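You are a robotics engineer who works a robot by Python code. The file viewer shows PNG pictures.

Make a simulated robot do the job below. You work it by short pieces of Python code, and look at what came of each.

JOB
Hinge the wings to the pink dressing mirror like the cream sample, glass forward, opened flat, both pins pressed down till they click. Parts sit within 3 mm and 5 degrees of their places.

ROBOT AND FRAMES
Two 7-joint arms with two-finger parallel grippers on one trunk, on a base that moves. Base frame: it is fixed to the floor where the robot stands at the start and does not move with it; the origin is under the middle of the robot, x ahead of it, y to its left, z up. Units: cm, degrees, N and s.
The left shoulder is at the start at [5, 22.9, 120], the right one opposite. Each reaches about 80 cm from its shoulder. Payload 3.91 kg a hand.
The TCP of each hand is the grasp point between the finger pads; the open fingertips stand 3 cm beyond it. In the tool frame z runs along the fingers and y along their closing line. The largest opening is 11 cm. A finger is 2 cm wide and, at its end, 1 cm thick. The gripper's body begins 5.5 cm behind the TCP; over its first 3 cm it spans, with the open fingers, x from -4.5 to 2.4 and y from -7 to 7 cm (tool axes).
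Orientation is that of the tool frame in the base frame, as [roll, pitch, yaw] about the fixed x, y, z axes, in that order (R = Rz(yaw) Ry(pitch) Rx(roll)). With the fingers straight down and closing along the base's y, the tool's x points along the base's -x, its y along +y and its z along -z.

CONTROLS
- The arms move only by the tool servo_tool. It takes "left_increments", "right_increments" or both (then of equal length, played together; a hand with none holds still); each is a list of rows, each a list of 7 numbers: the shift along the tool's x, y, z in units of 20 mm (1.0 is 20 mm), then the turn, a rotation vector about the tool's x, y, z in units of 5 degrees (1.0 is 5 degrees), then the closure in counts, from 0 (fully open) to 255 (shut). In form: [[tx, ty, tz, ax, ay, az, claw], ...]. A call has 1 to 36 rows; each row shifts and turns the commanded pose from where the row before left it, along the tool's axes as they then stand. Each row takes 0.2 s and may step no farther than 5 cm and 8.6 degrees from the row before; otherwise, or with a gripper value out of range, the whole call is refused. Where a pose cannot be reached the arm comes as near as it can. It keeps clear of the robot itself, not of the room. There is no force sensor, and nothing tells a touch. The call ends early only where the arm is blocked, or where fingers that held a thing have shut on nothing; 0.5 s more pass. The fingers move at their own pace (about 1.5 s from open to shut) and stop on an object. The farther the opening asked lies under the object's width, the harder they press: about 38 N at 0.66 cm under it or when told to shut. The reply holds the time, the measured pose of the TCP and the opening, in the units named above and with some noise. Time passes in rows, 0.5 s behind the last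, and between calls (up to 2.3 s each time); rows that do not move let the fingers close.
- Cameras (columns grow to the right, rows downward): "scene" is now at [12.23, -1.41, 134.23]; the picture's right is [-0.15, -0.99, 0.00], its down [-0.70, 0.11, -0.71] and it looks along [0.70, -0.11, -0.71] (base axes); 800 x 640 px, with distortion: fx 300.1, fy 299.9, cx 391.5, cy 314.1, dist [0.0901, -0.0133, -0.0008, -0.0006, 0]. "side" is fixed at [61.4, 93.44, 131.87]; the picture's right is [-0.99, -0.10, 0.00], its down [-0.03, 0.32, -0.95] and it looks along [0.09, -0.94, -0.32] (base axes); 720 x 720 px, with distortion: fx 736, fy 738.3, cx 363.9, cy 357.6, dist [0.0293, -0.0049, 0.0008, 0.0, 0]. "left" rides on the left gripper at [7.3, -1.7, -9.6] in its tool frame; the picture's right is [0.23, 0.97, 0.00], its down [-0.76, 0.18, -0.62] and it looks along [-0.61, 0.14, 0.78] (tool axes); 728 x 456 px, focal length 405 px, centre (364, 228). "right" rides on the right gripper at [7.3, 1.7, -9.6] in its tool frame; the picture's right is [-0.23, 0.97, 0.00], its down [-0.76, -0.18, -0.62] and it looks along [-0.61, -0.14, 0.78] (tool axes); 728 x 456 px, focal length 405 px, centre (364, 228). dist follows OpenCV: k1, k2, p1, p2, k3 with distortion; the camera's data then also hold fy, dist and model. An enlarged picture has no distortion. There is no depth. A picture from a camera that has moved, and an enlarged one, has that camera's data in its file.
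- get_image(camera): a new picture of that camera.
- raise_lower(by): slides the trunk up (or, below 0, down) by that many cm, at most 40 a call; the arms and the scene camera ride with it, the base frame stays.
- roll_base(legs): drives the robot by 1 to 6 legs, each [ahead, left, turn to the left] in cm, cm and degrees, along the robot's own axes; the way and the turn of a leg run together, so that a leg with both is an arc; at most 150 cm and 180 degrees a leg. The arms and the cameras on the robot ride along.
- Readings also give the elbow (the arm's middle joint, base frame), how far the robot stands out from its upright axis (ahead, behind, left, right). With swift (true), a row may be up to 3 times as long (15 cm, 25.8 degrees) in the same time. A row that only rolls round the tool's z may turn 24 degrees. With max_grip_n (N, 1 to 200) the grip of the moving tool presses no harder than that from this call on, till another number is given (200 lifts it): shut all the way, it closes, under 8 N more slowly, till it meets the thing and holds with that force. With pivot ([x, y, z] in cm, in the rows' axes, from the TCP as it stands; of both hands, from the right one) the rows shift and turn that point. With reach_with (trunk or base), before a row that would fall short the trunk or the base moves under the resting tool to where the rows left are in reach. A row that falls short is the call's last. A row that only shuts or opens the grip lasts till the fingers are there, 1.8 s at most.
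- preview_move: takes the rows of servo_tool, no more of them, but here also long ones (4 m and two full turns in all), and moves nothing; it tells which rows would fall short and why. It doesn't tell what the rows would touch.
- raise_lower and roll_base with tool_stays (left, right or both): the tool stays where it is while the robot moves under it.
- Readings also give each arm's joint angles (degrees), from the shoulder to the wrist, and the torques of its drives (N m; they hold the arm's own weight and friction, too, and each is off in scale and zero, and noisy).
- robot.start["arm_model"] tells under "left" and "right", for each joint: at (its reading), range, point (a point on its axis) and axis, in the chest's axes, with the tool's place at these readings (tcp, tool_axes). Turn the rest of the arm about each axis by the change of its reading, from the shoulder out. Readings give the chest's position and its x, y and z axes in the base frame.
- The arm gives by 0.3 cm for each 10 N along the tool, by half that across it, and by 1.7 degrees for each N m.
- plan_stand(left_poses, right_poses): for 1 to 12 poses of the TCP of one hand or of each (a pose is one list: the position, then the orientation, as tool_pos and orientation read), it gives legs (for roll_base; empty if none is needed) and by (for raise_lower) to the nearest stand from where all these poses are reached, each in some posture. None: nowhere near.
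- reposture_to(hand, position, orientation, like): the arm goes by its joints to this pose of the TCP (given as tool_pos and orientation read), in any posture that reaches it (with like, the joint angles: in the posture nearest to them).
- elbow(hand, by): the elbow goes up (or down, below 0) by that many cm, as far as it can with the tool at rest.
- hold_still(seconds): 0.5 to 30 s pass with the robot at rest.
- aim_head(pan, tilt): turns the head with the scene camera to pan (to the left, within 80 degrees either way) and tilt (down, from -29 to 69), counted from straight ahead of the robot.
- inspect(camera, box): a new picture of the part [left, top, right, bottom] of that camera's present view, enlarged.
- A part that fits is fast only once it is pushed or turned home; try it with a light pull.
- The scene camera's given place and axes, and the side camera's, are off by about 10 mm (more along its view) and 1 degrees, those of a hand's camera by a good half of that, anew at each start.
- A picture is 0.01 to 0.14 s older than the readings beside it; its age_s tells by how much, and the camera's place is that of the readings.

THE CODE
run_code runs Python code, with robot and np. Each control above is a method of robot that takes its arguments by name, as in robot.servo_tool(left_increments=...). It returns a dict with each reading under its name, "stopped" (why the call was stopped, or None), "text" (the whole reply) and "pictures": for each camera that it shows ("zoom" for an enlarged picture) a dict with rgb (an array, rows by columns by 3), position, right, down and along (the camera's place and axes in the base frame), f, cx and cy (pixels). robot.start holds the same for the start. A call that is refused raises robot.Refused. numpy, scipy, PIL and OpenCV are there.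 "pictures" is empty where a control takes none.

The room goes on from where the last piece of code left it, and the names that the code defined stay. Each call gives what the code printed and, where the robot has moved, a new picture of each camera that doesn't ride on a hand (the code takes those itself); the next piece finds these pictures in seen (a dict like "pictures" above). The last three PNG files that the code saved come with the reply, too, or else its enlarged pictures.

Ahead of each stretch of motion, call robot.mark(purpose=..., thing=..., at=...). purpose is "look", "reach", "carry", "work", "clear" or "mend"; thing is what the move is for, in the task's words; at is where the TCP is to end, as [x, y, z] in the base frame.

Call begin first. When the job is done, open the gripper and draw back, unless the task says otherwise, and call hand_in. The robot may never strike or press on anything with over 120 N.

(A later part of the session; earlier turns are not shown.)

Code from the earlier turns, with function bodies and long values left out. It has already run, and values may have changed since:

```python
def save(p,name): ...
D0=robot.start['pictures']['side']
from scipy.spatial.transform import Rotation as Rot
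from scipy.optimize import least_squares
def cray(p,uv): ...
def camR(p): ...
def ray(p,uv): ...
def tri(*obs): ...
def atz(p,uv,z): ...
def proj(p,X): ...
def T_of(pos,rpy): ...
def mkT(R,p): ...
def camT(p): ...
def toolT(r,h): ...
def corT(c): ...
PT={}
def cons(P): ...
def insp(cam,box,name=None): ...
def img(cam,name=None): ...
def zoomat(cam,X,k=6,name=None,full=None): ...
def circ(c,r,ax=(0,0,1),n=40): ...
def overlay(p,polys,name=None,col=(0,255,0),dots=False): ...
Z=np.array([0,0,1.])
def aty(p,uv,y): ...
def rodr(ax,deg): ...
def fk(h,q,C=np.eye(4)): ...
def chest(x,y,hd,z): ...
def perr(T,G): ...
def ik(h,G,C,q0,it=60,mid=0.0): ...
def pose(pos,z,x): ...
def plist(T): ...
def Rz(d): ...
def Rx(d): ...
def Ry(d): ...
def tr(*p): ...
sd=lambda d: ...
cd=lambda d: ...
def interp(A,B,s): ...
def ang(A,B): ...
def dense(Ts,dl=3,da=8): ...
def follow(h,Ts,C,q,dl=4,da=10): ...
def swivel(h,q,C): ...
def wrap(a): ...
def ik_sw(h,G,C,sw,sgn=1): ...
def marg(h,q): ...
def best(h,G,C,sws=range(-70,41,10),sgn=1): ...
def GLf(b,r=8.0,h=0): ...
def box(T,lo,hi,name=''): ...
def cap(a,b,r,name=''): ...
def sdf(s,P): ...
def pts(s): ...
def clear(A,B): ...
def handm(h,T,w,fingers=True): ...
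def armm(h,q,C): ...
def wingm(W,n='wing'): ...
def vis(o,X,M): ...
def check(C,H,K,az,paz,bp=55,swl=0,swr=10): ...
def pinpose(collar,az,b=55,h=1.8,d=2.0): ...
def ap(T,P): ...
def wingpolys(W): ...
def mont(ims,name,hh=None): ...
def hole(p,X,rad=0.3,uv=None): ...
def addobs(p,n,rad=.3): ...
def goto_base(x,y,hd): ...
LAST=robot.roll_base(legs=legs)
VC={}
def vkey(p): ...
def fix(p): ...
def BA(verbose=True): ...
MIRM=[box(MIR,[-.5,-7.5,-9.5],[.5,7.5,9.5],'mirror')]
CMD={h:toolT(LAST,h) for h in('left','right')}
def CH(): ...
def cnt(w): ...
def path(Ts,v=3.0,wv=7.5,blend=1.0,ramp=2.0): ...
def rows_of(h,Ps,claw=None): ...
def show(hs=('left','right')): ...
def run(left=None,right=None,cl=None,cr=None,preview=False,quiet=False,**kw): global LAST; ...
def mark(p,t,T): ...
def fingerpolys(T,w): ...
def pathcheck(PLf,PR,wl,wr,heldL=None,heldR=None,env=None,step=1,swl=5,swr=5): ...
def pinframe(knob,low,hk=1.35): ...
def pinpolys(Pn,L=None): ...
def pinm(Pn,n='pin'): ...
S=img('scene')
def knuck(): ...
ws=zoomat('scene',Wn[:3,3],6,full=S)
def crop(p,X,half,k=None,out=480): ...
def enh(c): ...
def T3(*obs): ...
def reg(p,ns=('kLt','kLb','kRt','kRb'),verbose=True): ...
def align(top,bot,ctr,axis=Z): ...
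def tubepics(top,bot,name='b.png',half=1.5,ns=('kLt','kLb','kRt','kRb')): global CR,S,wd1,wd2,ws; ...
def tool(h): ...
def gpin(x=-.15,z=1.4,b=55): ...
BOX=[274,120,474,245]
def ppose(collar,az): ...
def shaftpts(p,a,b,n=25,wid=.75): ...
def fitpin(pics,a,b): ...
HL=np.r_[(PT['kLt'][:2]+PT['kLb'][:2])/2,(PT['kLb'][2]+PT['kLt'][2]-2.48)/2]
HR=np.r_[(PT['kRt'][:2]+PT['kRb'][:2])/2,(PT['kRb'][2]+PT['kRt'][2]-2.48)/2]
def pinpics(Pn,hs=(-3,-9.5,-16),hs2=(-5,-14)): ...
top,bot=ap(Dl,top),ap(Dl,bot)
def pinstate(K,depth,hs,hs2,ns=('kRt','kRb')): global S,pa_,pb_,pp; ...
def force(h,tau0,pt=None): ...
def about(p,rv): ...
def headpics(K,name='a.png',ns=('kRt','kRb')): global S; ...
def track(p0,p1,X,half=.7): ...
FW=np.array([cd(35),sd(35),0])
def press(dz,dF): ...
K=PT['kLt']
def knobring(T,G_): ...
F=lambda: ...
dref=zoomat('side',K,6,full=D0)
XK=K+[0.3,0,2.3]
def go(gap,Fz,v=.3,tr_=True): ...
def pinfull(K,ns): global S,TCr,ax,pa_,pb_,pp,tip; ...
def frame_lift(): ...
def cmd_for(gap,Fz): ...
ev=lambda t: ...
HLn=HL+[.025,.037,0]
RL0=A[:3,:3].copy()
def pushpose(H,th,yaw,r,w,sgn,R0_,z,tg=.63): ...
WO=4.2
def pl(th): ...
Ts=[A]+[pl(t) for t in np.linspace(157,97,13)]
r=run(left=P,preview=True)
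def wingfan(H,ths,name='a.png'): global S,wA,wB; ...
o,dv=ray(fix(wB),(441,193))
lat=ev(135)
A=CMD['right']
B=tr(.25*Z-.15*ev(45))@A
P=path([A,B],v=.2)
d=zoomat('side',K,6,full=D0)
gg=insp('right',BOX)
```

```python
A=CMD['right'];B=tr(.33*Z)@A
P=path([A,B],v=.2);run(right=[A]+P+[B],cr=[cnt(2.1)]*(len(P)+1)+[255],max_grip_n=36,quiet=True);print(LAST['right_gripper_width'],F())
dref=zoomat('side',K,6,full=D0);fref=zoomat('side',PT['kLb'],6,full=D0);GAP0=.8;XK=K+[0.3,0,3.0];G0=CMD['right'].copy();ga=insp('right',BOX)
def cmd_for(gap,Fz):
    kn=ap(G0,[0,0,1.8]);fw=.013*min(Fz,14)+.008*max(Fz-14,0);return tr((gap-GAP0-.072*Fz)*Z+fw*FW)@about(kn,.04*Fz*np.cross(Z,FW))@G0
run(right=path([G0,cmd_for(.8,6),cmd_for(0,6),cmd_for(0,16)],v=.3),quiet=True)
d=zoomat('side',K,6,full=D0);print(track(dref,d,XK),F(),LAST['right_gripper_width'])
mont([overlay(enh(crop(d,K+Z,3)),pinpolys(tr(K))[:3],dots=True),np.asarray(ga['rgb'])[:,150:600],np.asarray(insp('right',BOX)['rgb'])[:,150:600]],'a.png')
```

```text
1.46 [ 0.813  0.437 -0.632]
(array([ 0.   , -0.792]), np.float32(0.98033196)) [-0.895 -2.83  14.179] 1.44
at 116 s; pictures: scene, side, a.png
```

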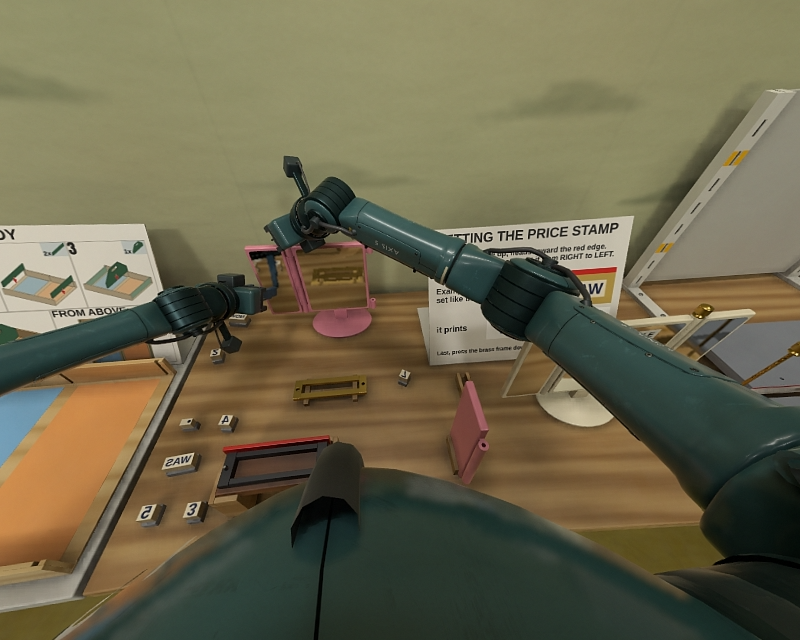

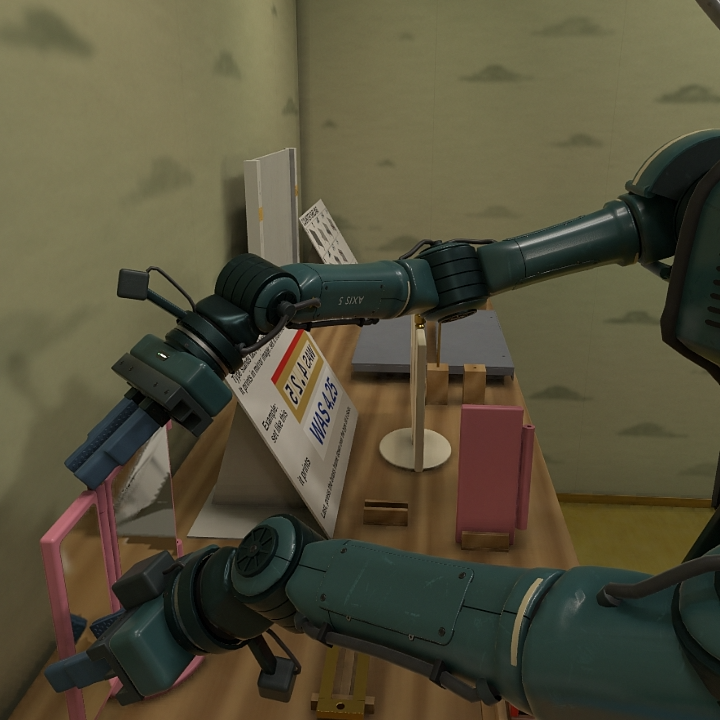

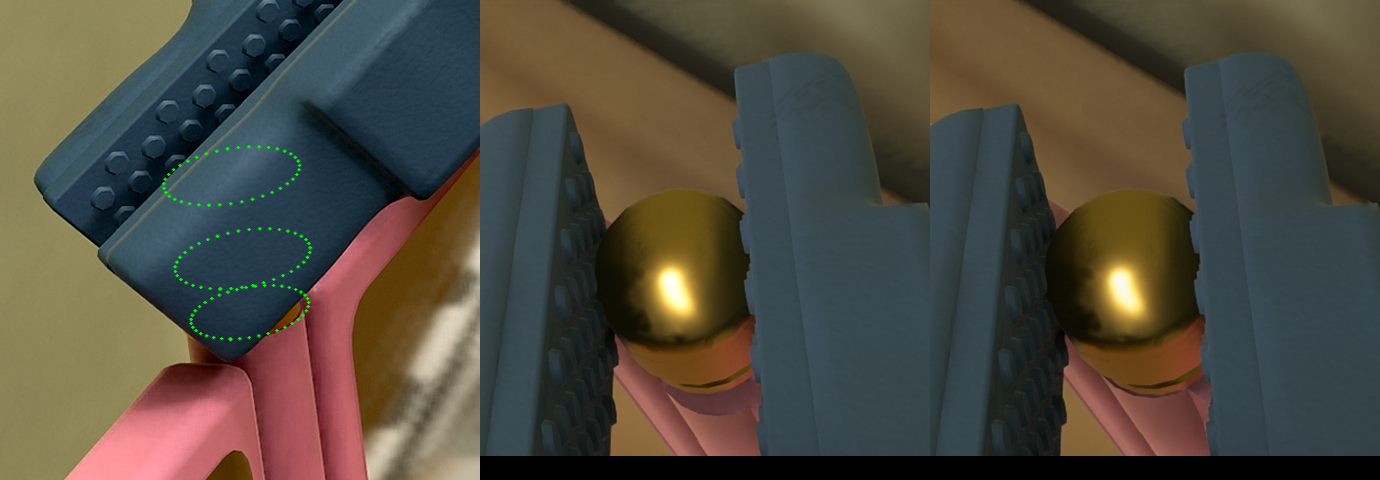

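```python
d=go(0,30,v=.25);frame_lift();DD=[d];print(LAST['right_gripper_width'])
d=go(0,-3,v=.45);frame_lift();DD.append(d)
mont([enh(crop(x,K,2))['rgb'] for x in DD]+[np.asarray(insp('right',BOX)['rgb'])[:,150:600]],'a.png')
```

```text
asked 0 30 -> gap -0.113 fwd 0.133 (0.96) F [ 1.565 -0.185 27.852] left [-0.309 -0.535  0.703]
      frame fwd -0.305 lift 0.208 (0.98)
1.44
asked 0 -3 -> gap 0.088 fwd -0.048 (0.99) F [ 2.297  1.448 -8.313] left [-0.573 -0.36   1.225]
      frame fwd 0.089 lift 0.001 (0.98)
at 120 s; pictures: scene, side, a.png
```

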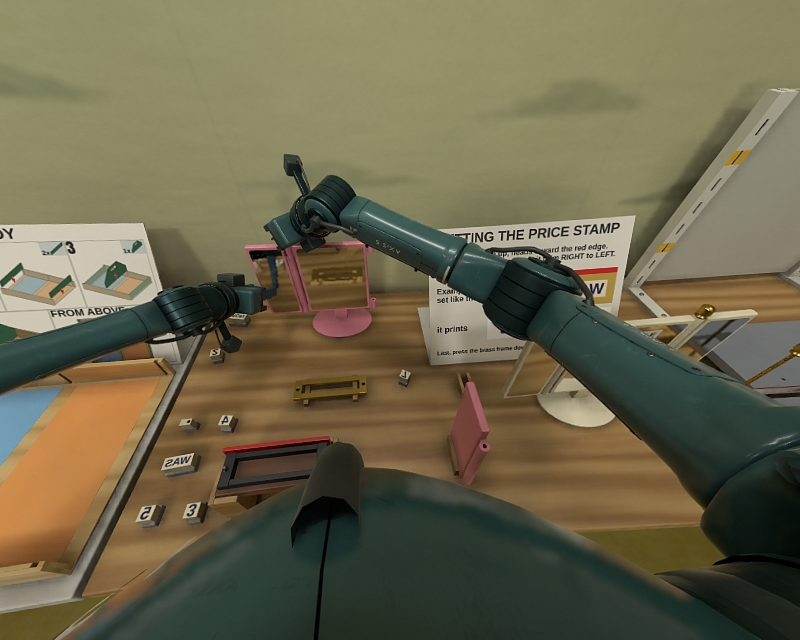

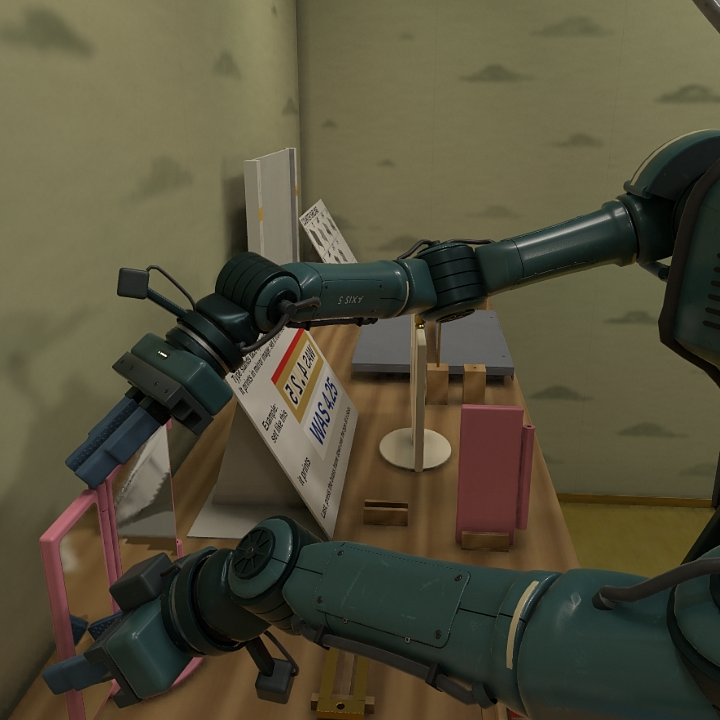

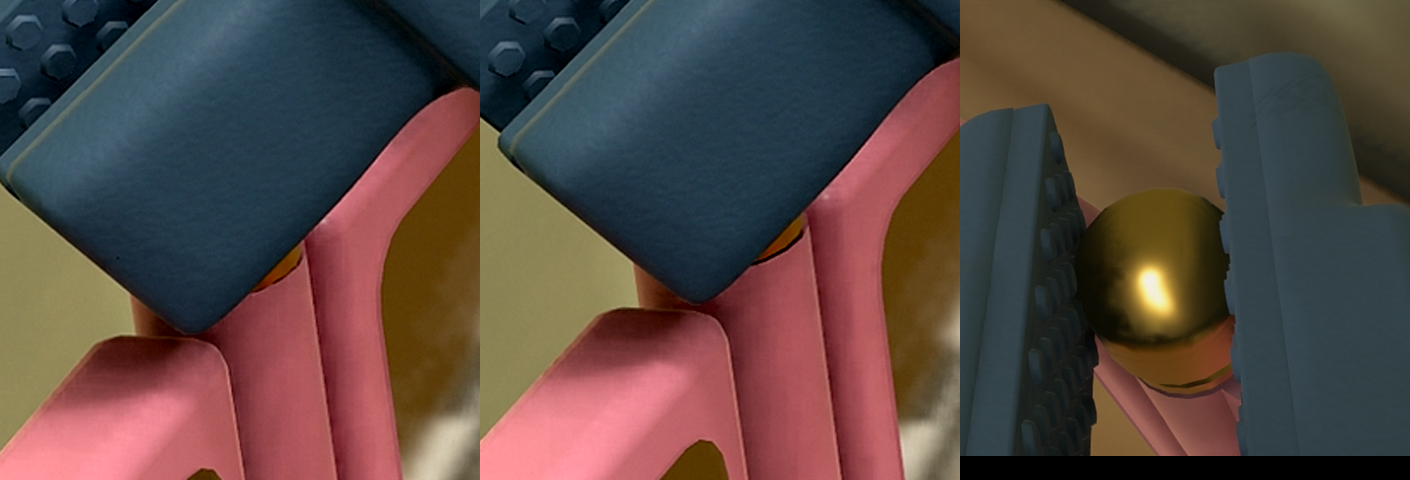

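```python
print(LAST['right_joint torques'])
A=CMD['right'];run(right=path([A,tr(.25*Z)@A],v=.1),quiet=True);print(LAST['right_joint torques'],F())
d=zoomat('side',K,6,full=D0);print(track(dref,d,XK));frame_lift();DD.append(d)
mont([enh(crop(x,K,1.5))['rgb'] for x in DD]+[np.asarray(insp('right',BOX)['rgb'])[:,150:600]],'a.png')
```

```text
[21.87, -1.97, 6.67, 3.6, -0.2, -1.96, -0.08]
[21.48, -2.18, 6.75, 3.31, -0.21, -2.03, 0.07] [ 1.069  0.322 -7.615]
(array([-0.105, -0.345]), np.float32(0.983373))
      frame fwd 0.061 lift -0.011 (0.98)
at 121 s; pictures: scene, side, a.png
```

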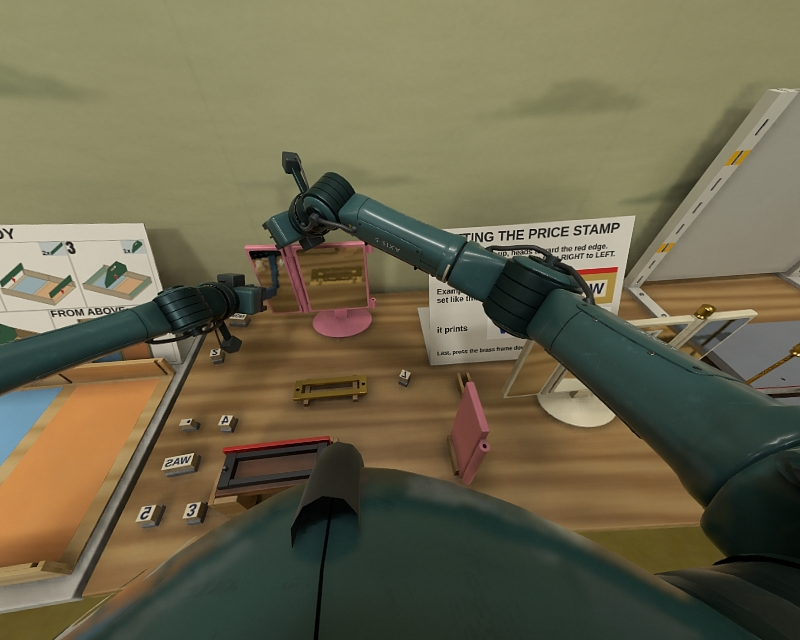

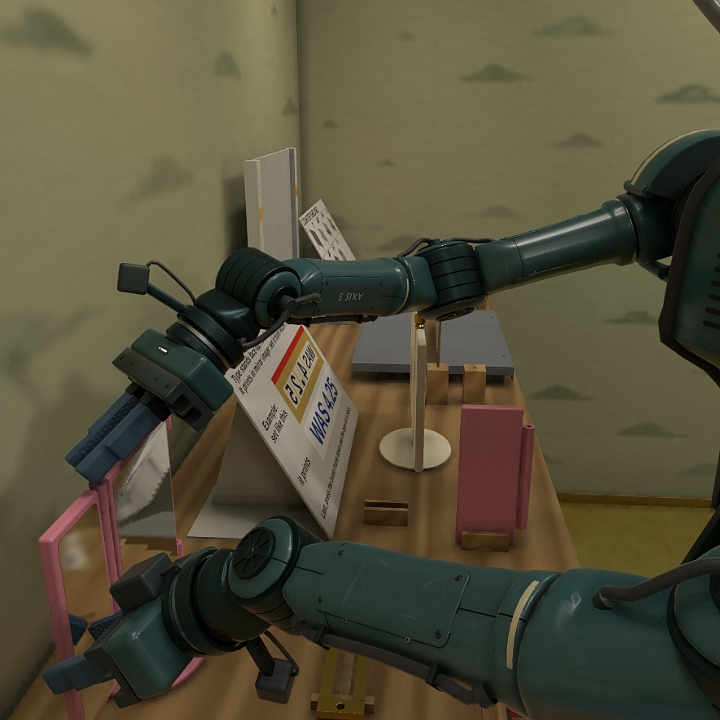

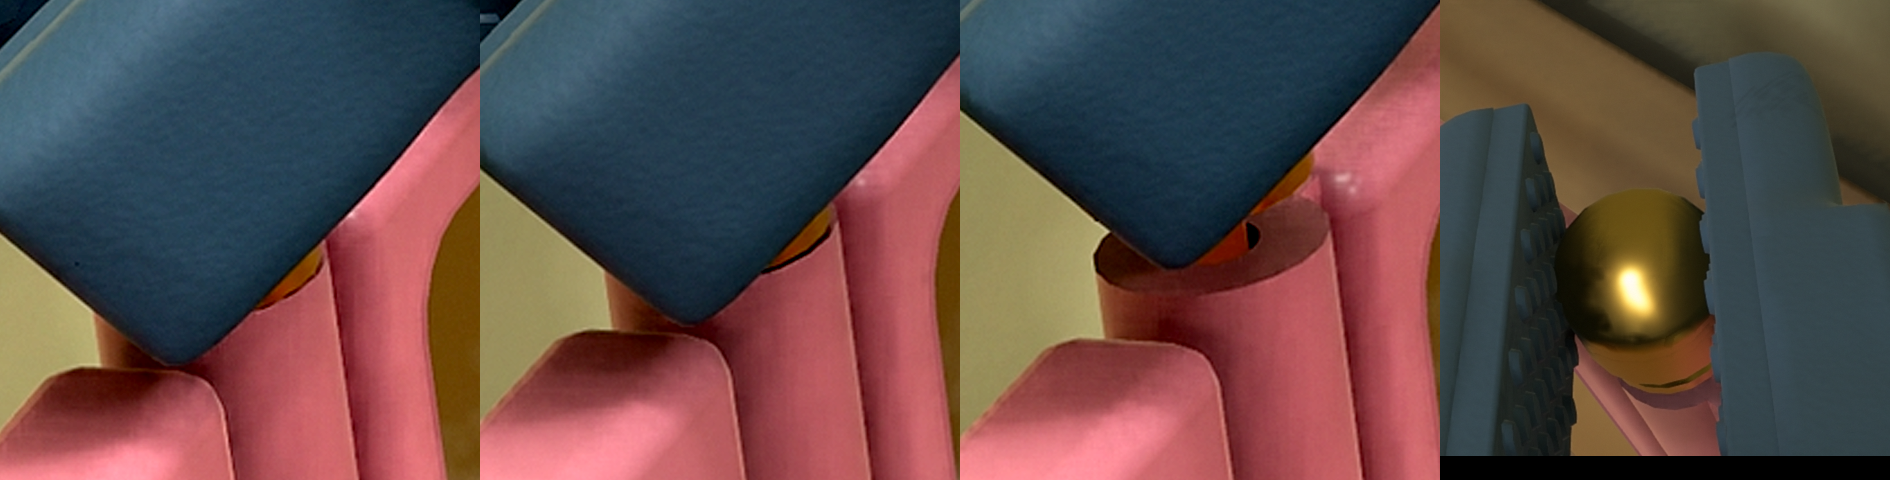

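```python
mark('mend','first pin',cmd_for(0,0))
G0=tr(.04*FW)@G0
go(4,-3,v=.6,tr_=False);fl=frame_lift()
if abs(fl)<.3:
    run(right=path([CMD['right'],cmd_for(9,-4),cmd_for(10.5,0),cmd_for(12,0)],v=.9),quiet=True);print(F());frame_lift()
    w=pinstate(K,18.4-12,(-4,-9),(-6,));tubepics(top,bot,ns=('kRt','kRb'))
```

```text
asked 4 -3 F [ 0.441  0.538 -7.184] [88.76, 39.7, 108.98]
      frame fwd 0.065 lift -0.048 (0.98)
[-0.643  4.658 -1.968]
      frame fwd 0.040 lift -0.096 (0.97)
scene 25 med res 0.162 width 0.43
side 39 med res 0.039 width 0.50
shaft [ 0.155  0.62  10.5  ] [0.492 0.037 1.2  ]
kRt shift px [ 3.455 12.477]
kRb shift px [ -0.762 -12.31 ]
reg [-0.062 -0.34  -1.401 -0.434  0.118 -0.232] [-1.549 -6.536  1.772  7.398]
at 126 s; pictures: scene, side, b.png
```

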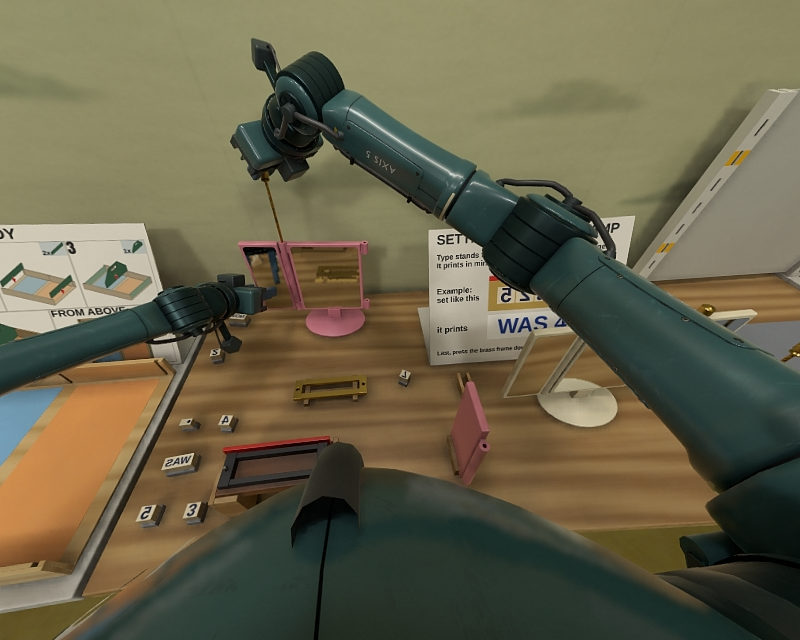

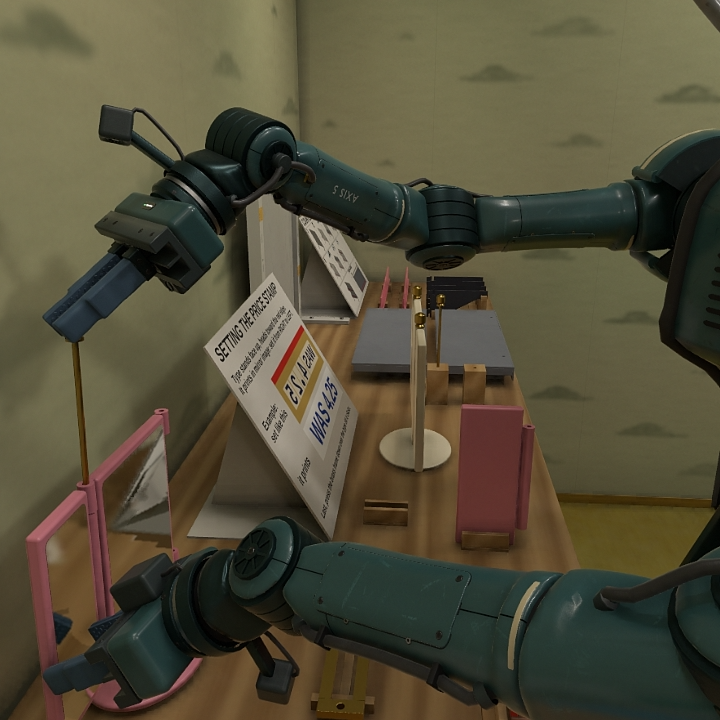

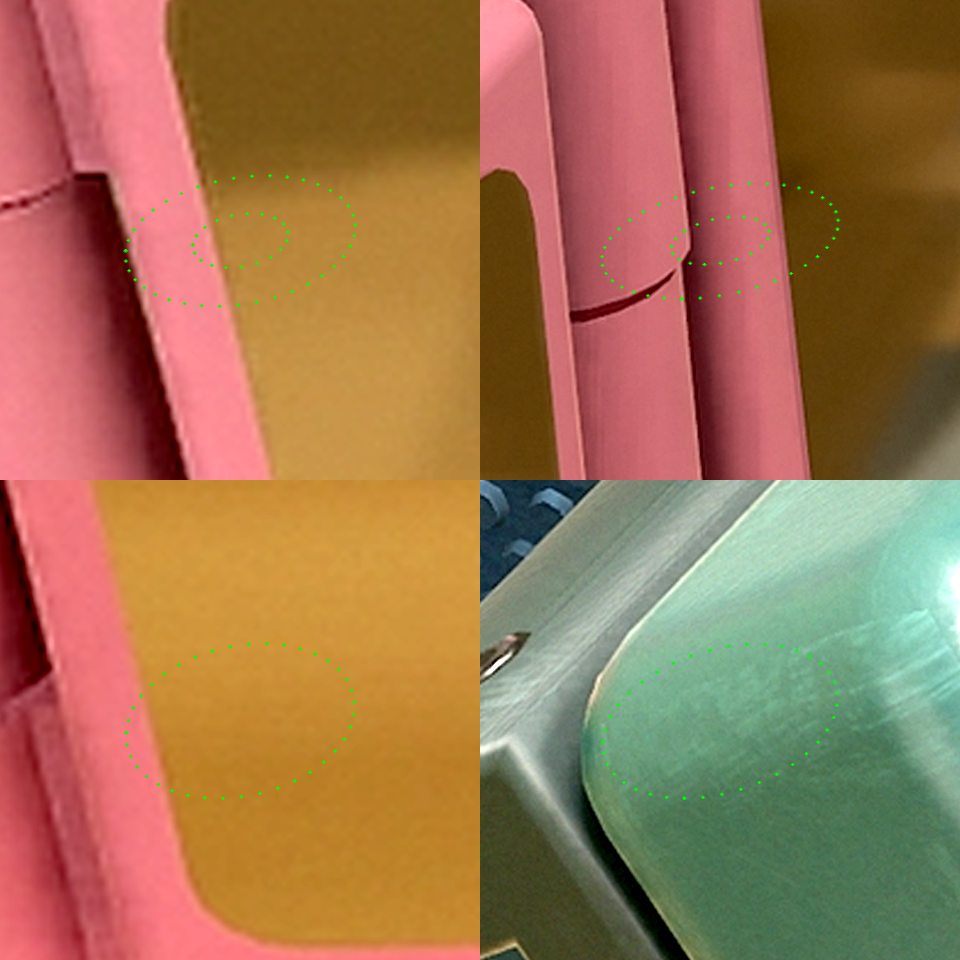

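```python
VC0=np.array([-0.015,-0.02,-0.062,-0.012,-0.012,0.035]);VC[vkey(S)]=VC0
w=zoomat('scene',(HL+HR)/2+[0,5,-2],4.5,full=S);w2=zoomat('scene',K+[0,0,5],6,full=S)
dA=zoomat('side',K+[0,0,5],3.5,full=D0);dB=zoomat('side',PT['kRt'],6,full=D0);dC=zoomat('side',[89,35,82],4,full=D0)
mont([np.asarray(w['rgb']),np.asarray(w2['rgb'])],'a.png');mont([np.asarray(dA['rgb']),np.asarray(dB['rgb'])],'b.png');mont([np.asarray(dC['rgb']),np.asarray(insp('right',BOX)['rgb'])],'c.png');show()
```

```text
left pos [86.37 48.92 92.32] meas-cmd [-0.079 -0.183 -0.1  ] [-0.3    0.189 -0.002] w 4.15 
   q [67.7, 44.7, -89.1, 85.4, -154.8, 27.7, -119.6] sw 0 tau [14.52, 1.51, 6.21, 1.65, -0.46, -0.45, -0.05]
right pos [ 88.82  40.06 117.27] meas-cmd [-0.016  0.274  0.613] [ 0.09  -0.026  0.236] w 1.45 
   q [84.7, -1.2, -61.5, 57.9, -124.1, 57.5, 15.2] sw -28 tau [18.27, 2.28, 4.45, 1.01, -0.76, -0.71, -0.21]
t 125.8 stopped None chest [23.88, 23.08, 120.15]
at 126 s; pictures: a.png, b.png, c.png
```

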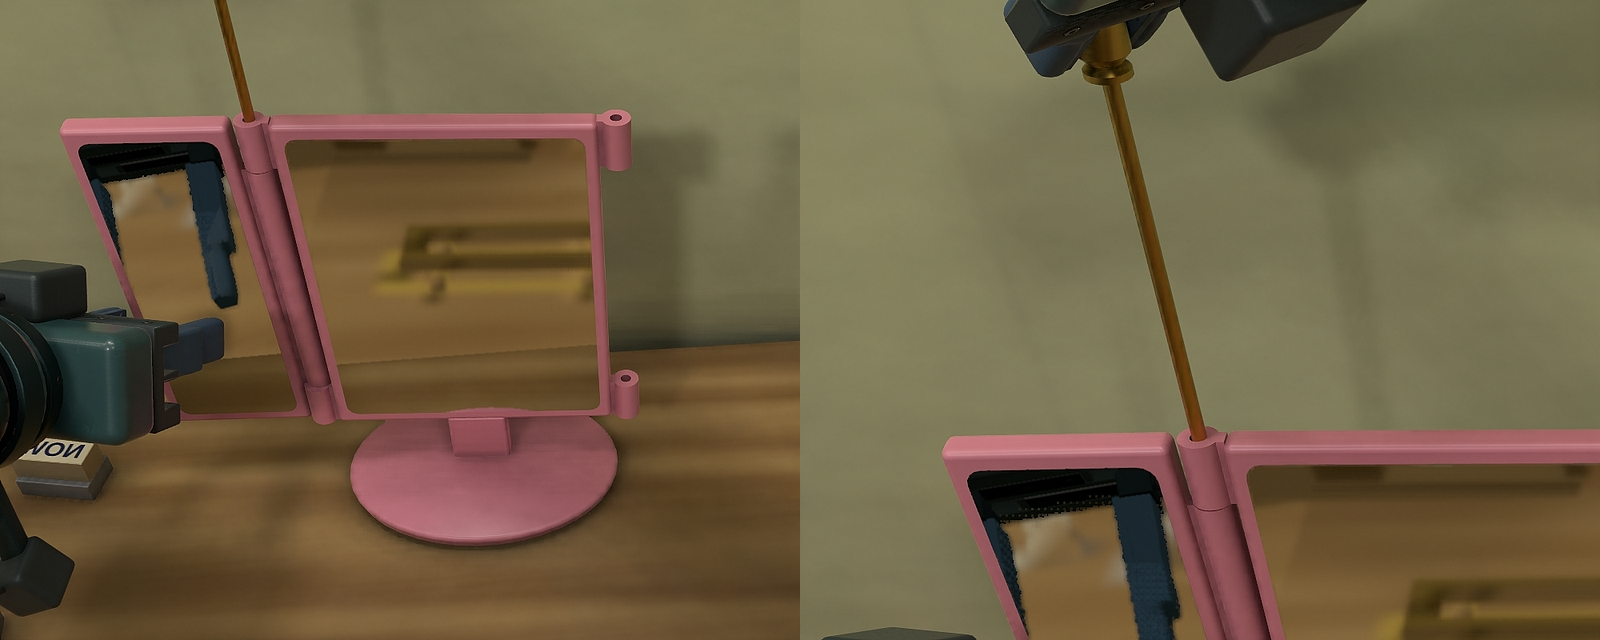

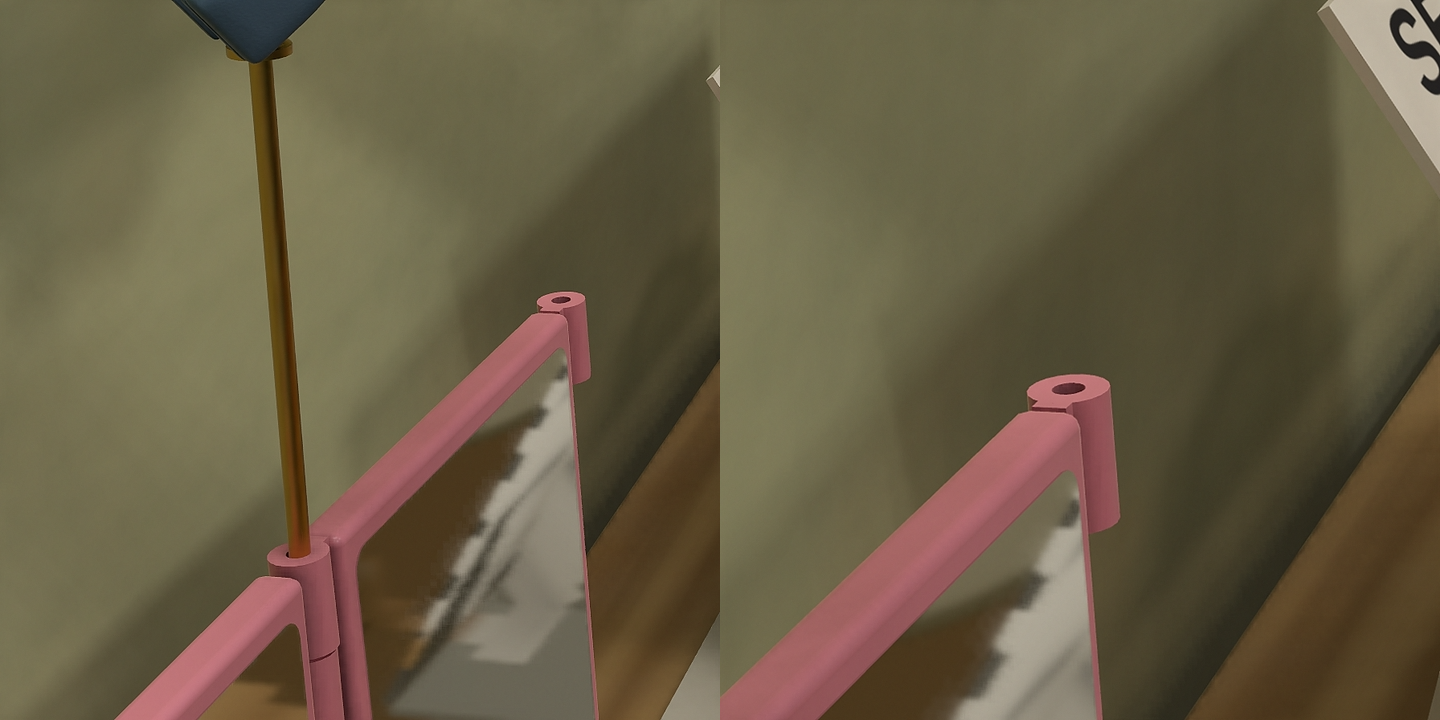

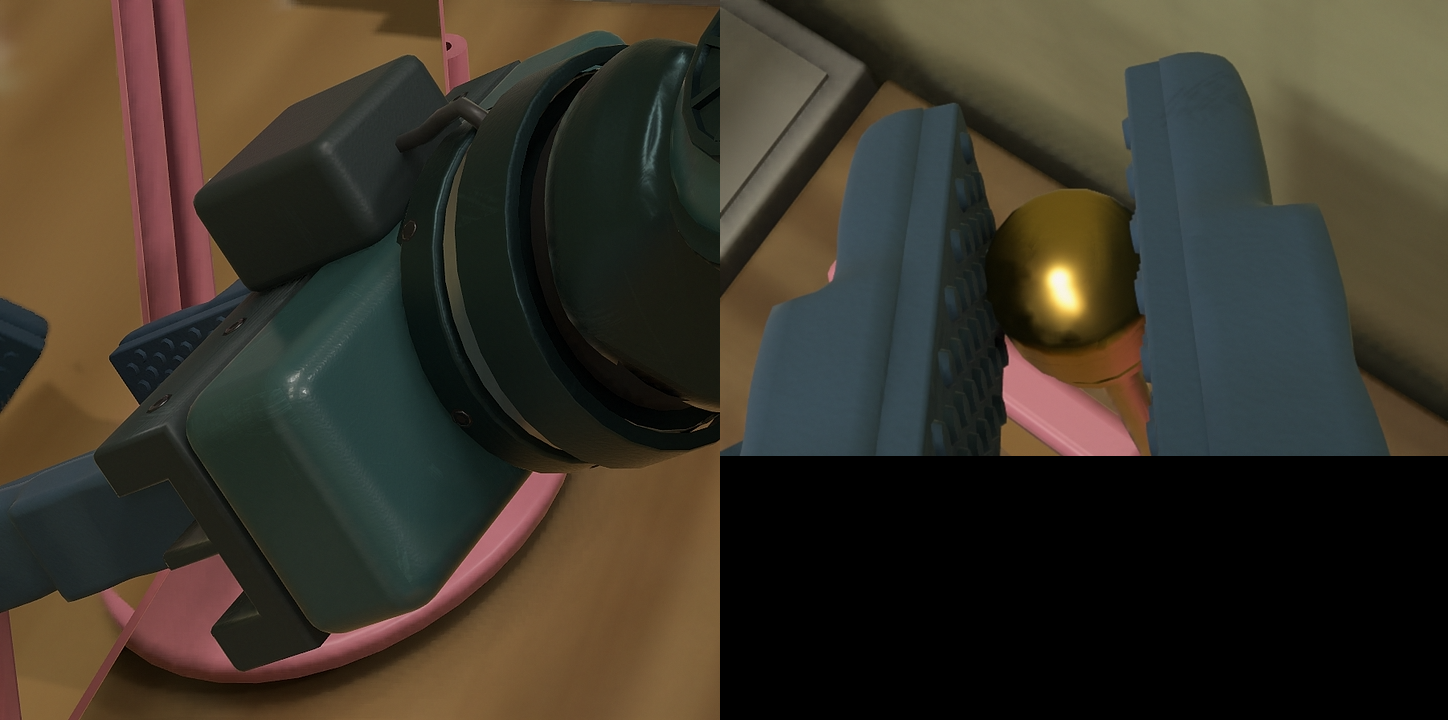

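```python
KL={n:PT[n].copy() for n in('kLt','kLb','kRt','kRb')};MC=np.r_[((HL+HR)/2)[:2],78.3]
def fitmirror(obs,planar=False):
    def Tm(x): return tr(x[:3])@about(MC,x[3:])
    def res(x):
        r=np.concatenate([proj(fix(p),ap(Tm(x),KL[n] if isinstance(n,str) else n))-uv for n,p,uv in obs])
        return np.r_[r,x[[2,3,4]]*1e3] if planar else r
    s=least_squares(res,np.zeros(6));print('mirror',s.x,'res',s.fun.round(1));return Tm(s.x)
TM=fitmirror([('kRt',w,(616,117)),('kRt',dA,(561,300)),('kRt',dB,(348,389)),('kRb',w,(626,378)),('kRb',dC,(445.5,46)),('kLt',w,(248.5,119)),('kLt',w2,(398,438)),('kLt',dA,(298,555))])
Kt=ap(TM,K);col=T3((w2,(309,74)),(dA,(259,50)));print(Kt,col)
u=(col[0]-Kt)/np.linalg.norm(col[0]-Kt)
pa_,pb_=fitpin([w2,dA],col[0]-1.0*u,Kt+1.0*u);print(pa_,pb_,(pa_-pb_)/np.linalg.norm(pa_-pb_),TM[:3,2])
rim=ap(TM,[MC+[5.2*cd(t),8.0*sd(t),0] for t in range(0,360,30)]);print(rim[:,2].round(2))
```

```text
mirror [ 0.09   1.777  0.195  1.68   0.024 -1.889] res [-0.6  0.2 -0.2  0.2  0.1 -0.3  0.3  1.  -0.3 -0.1  0.2  0.8  0.  -0.2 -0.1 -0.3]
[ 90.122  41.65  102.243] (array([ 89.743,  40.986, 114.596]), array([0.025, 0.025]))
scene 25 med res 0.001 width 0.52
side 25 med res 0.001 width 0.53
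[ 89.769  41.059 113.598] [ 90.068  41.555 103.242] [-0.029 -0.048  0.998] [-0.    -0.029  1.   ]
[78.49 78.61 78.7  78.73 78.7  78.62 78.5  78.38 78.29 78.26 78.29 78.37]
at 126 s; pictures: none, as the robot has not moved
```

```python
A=CMD['right'];kn=ap(A,[-.55,0,1.85])
B=tr(.38,1.5,0)@about(kn,2.7*np.cross(Z,ev(45)))@A
mark('mend','pink dressing mirror (settle it) and first pin',B)
run(right=path([A,B],v=.22,wv=.5));print(F())
S=img('scene');VC[vkey(S)]=VC0
w=zoomat('scene',(HL+HR)/2+[0,3,0],6,full=S);Kg=np.array([90.12,42.33,101.81]);w2=zoomat('scene',Kg+[0,0,5],6,full=S)
dA=zoomat('side',Kg+[0,0,5],3.5,full=D0);dB=zoomat('side',PT['kRt']+[0,1.8,0],6,full=D0)
Tg_=tr(.09,1.78,0)@about(MC,[0,0,-1.89])
PL=[circ(ap(Tg_,KL[n]),.7,n=20) for n in KL]
mont([overlay(w,PL,dots=True),overlay(dA,PL,dots=True)],'a.png')
CK=[crop(w,Kg,1.5),crop(zoomat('side',Kg,6,full=D0),Kg,1.5),crop(w,Kg-16.57*Z,1.5)]
mont([overlay(enh(c),PL,dots=True) for c in CK]+[overlay(enh(crop(zoomat('left',Kg-16.57*Z,3),Kg-16.57*Z,1.5)),PL,dots=True)],'b.png')
pa_,pb_=fitpin([w2,dA],Kg+11.5*Z,Kg+1.2*Z);print(pa_,pb_)
```

```text
right pos [ 89.1   41.2  117.08] meas-cmd [-0.167 -0.138  0.369] [-0.417  0.03  -0.059] w 1.45 
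   q [87.1, -5.6, -61.6, 49.8, -122.0, 58.7, 11.9] sw -28 tau [17.34, 0.22, 3.51, 1.68, -0.02, -0.96, 0.1]
t 127.9 stopped None chest [23.96, 23.15, 120.1]
[-0.161  0.053  0.017]
scene 25 med res 0.001 width 0.52
side 25 med res 0.001 width 0.53
[ 90.147  42.102 113.31 ] [ 90.169  42.182 103.01 ]
at 128 s; pictures: scene, side, a.png, b.png
```

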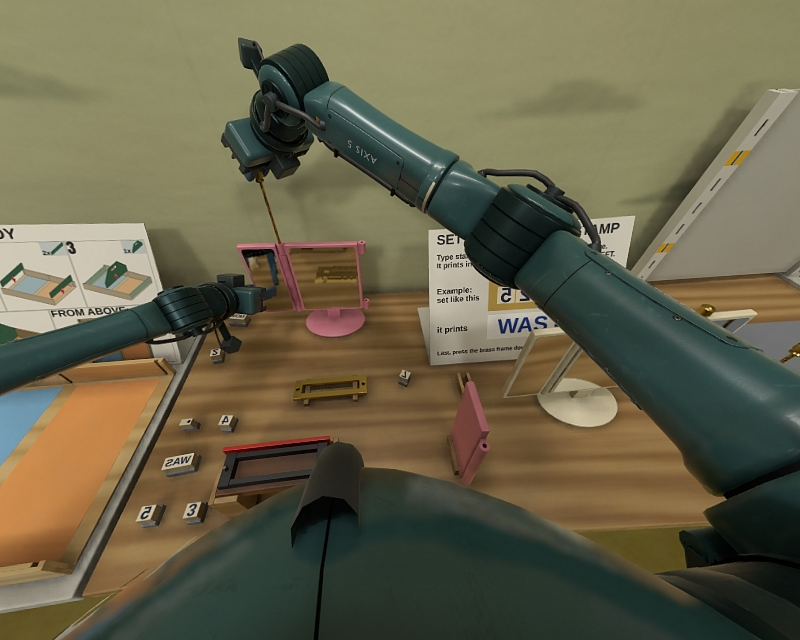

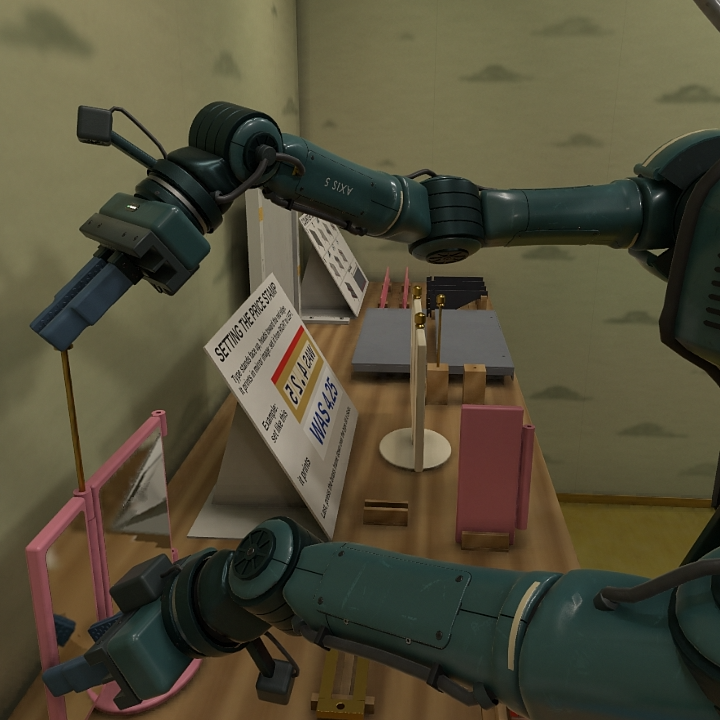

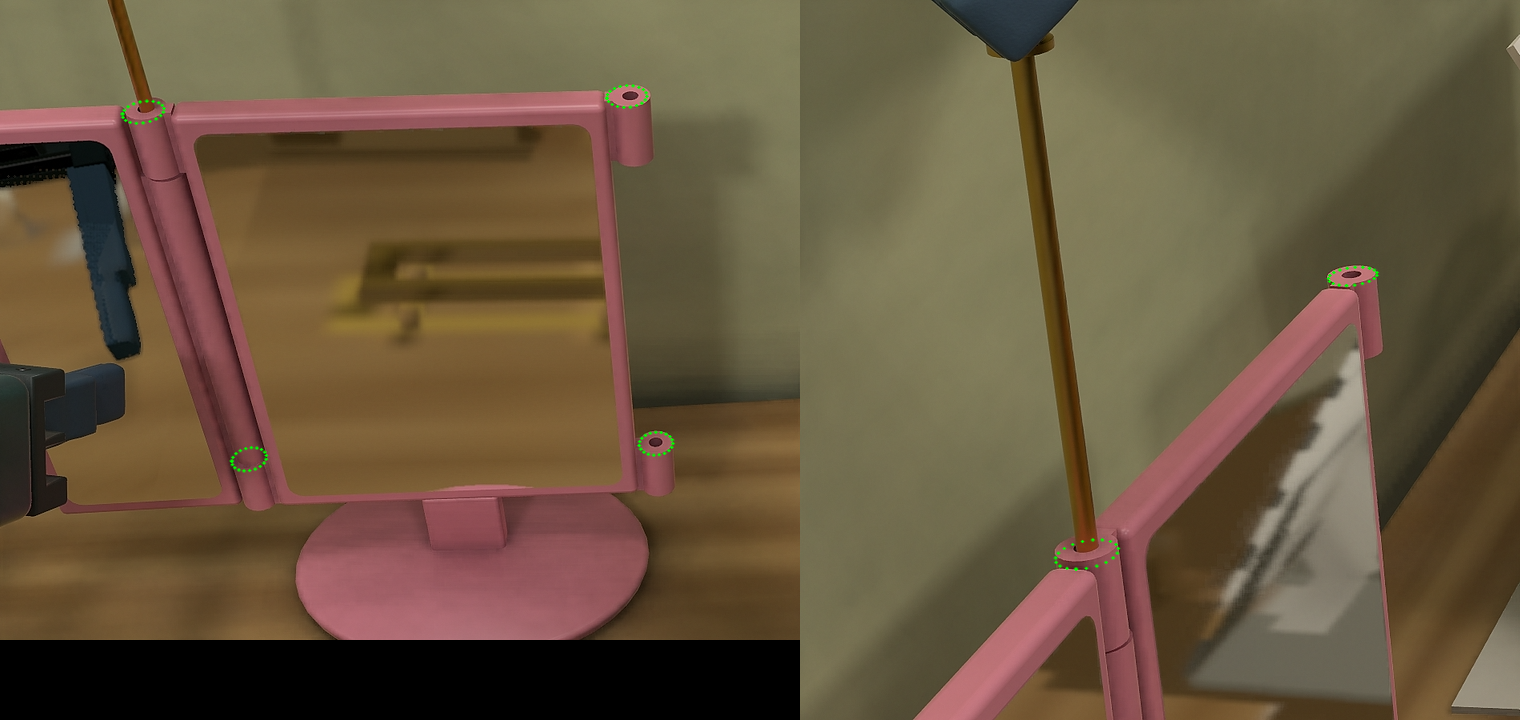

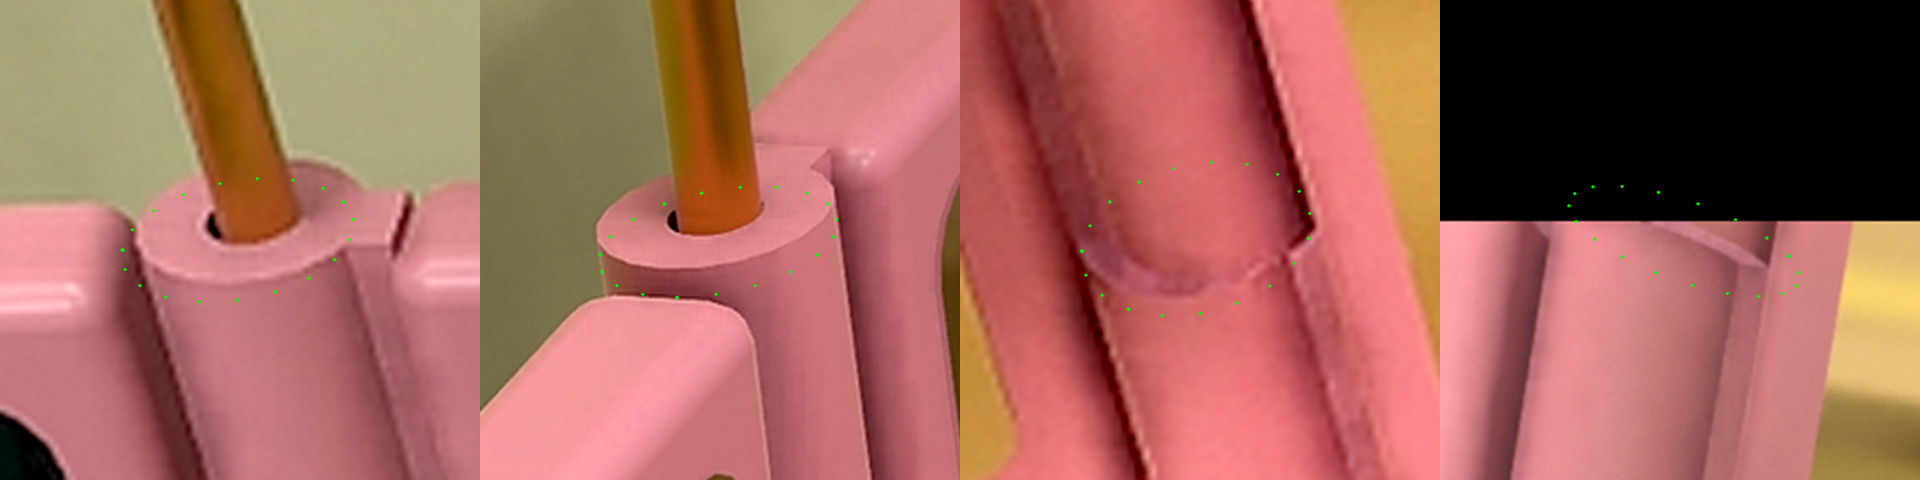

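```python
def online(p,uv,a,b):
    o,dv=ray(fix(p),uv);u=(a-b)/np.linalg.norm(a-b);t=np.linalg.lstsq(np.c_[u,-dv],o-b,rcond=None)[0];return b+t[0]*u
col=online(dA,(220.5,46),pa_,pb_);print(col);GAP0=col[2]-K[2]
A=CMD['right']=mkT(Rot.from_rotvec(np.radians([-.2,.05,0])).as_matrix()@CMD['right'][:3,:3],CMD['right'][:3,3])
G0=tr(.04,.22,0)@A
def cmd_for(gap,Fz):
    kn=ap(G0,[-.5,0,1.8]);fw=.013*min(Fz,14)+.008*max(Fz-14,0);return tr((gap-GAP0-.072*Fz)*Z+fw*FW)@about(kn,.04*Fz*np.cross(Z,FW))@G0
mark('work','first pin',cmd_for(0,0))
run(right=path([A,cmd_for(GAP0-.4,0),cmd_for(9.4,0),cmd_for(9,6),cmd_for(2.8,6)],v=.5));print(F())
def lookL(gap):
    global S,w,w2,dA,pa_,pb_,CK
    S=img('scene');VC[vkey(S)]=VC0
    w=zoomat('scene',(HL+HR)/2+[0,3,1.5],6,full=S);dA=zoomat('side',Kg,6,full=D0)
    CK=[crop(w,Kg,1.5),crop(dA,Kg+Z,2.5),crop(w,Kg-16.57*Z,1.5)]
    mont([overlay(enh(c),PL,dots=True) for c in CK]+[enh(crop(zoomat('left',Kg-16.57*Z,3),Kg-16.*Z,1.5))['rgb']],'b.png')
    for n in('kRt','kRb'): print(n,np.array(hole(w,ap(Tg_,KL[n])))-proj(fix(w),ap(Tg_,KL[n])))
lookL(2.8)
```

```text
[ 90.145  42.094 114.309]
right pos [ 89.06  41.7  107.42] meas-cmd [-0.316  0.094  0.833] [-0.095 -0.376  0.084] w 1.44 
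   q [77.7, -4.3, -66.4, 52.1, -127.2, 50.4, 14.4] sw -27 tau [10.86, -0.2, 1.72, 0.3, 0.44, 0.45, 0.14]
t 132.9 stopped None chest [23.93, 23.09, 120.21]
[1.383 0.018 8.526]
kRt [-1.874 -1.159]
kRb [-1.937 -1.864]
at 133 s; pictures: scene, side, b.png
```

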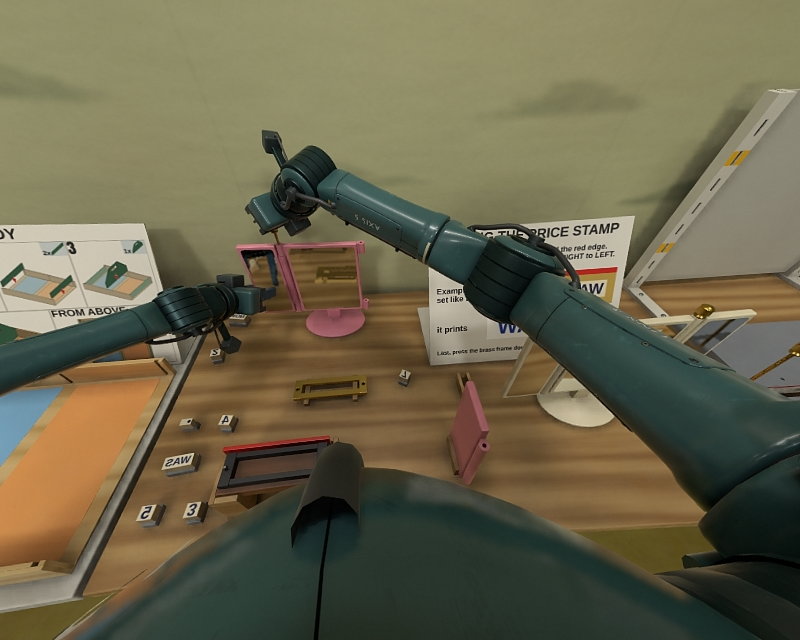

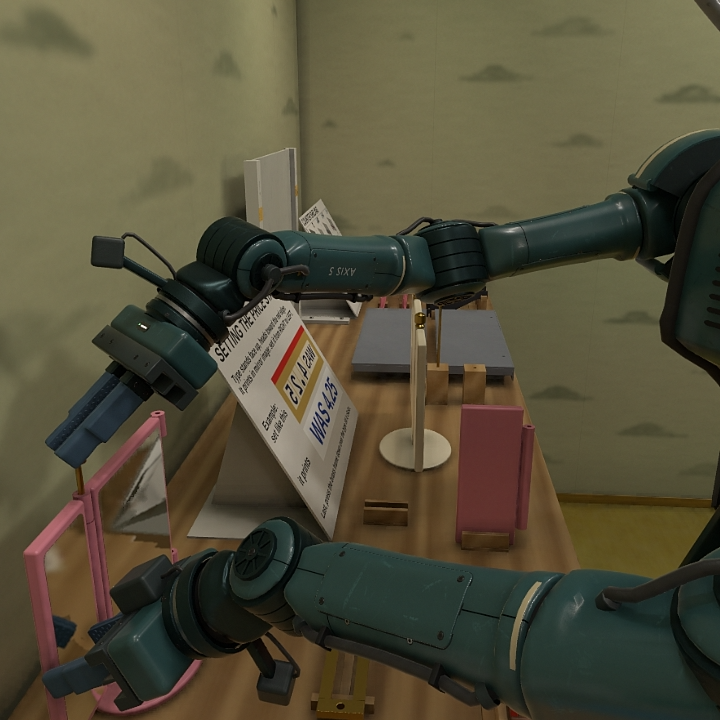

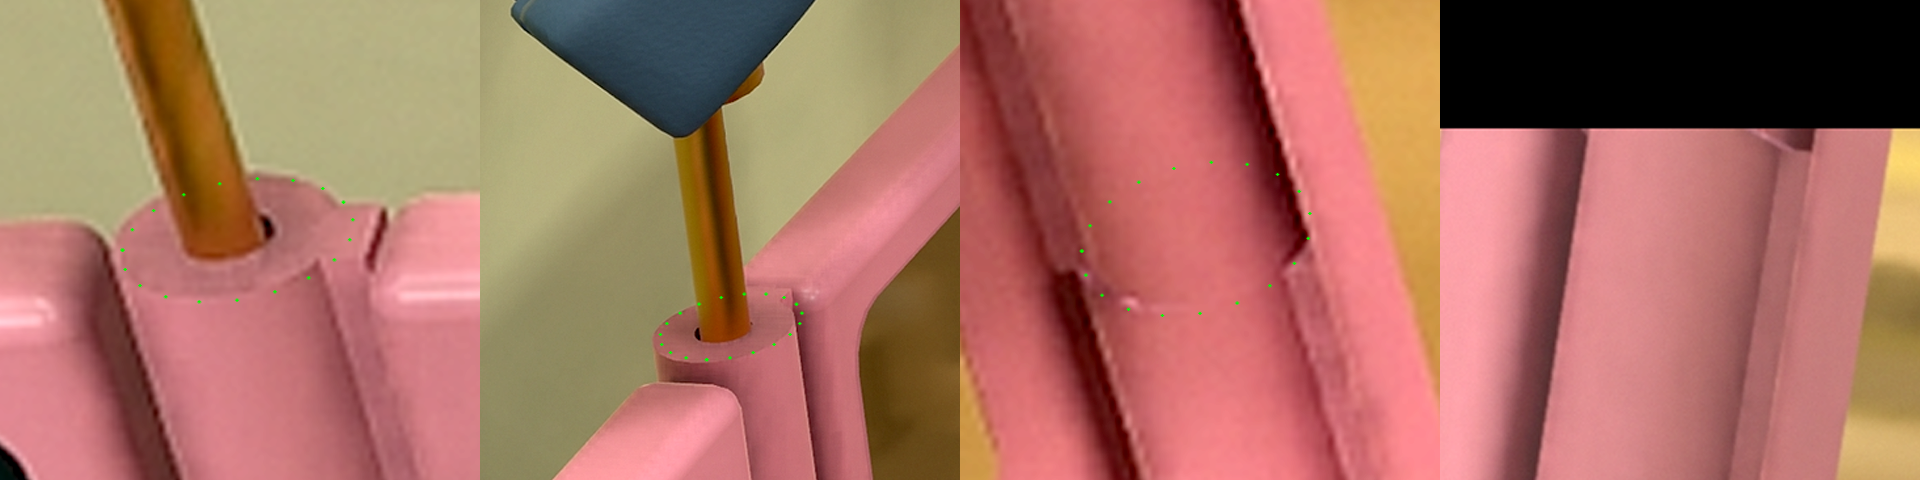

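```python
Kg=Kg+[.05,.05,0];K=Kg
G0=tr(.05,-.03,0)@G0
go(.7,6,v=.3,tr_=False);d1=zoomat('side',K,6,full=D0)
if F()[2]<11:
    go(-.15,16,v=.3,tr_=False)
d=zoomat('side',K,6,full=D0)
mont([enh(crop(x,K,1.8))['rgb'] for x in(d1,d)]+[np.asarray(insp('right',BOX)['rgb'])[:,150:600]],'a.png')
```

```text
asked 0.7 6 F [-1.036 -1.524  8.408] [89.09, 41.64, 105.4]
asked -0.15 16 F [-0.917 -4.565 20.421] [89.27, 41.7, 104.62]
at 137 s; pictures: scene, side, a.png
```

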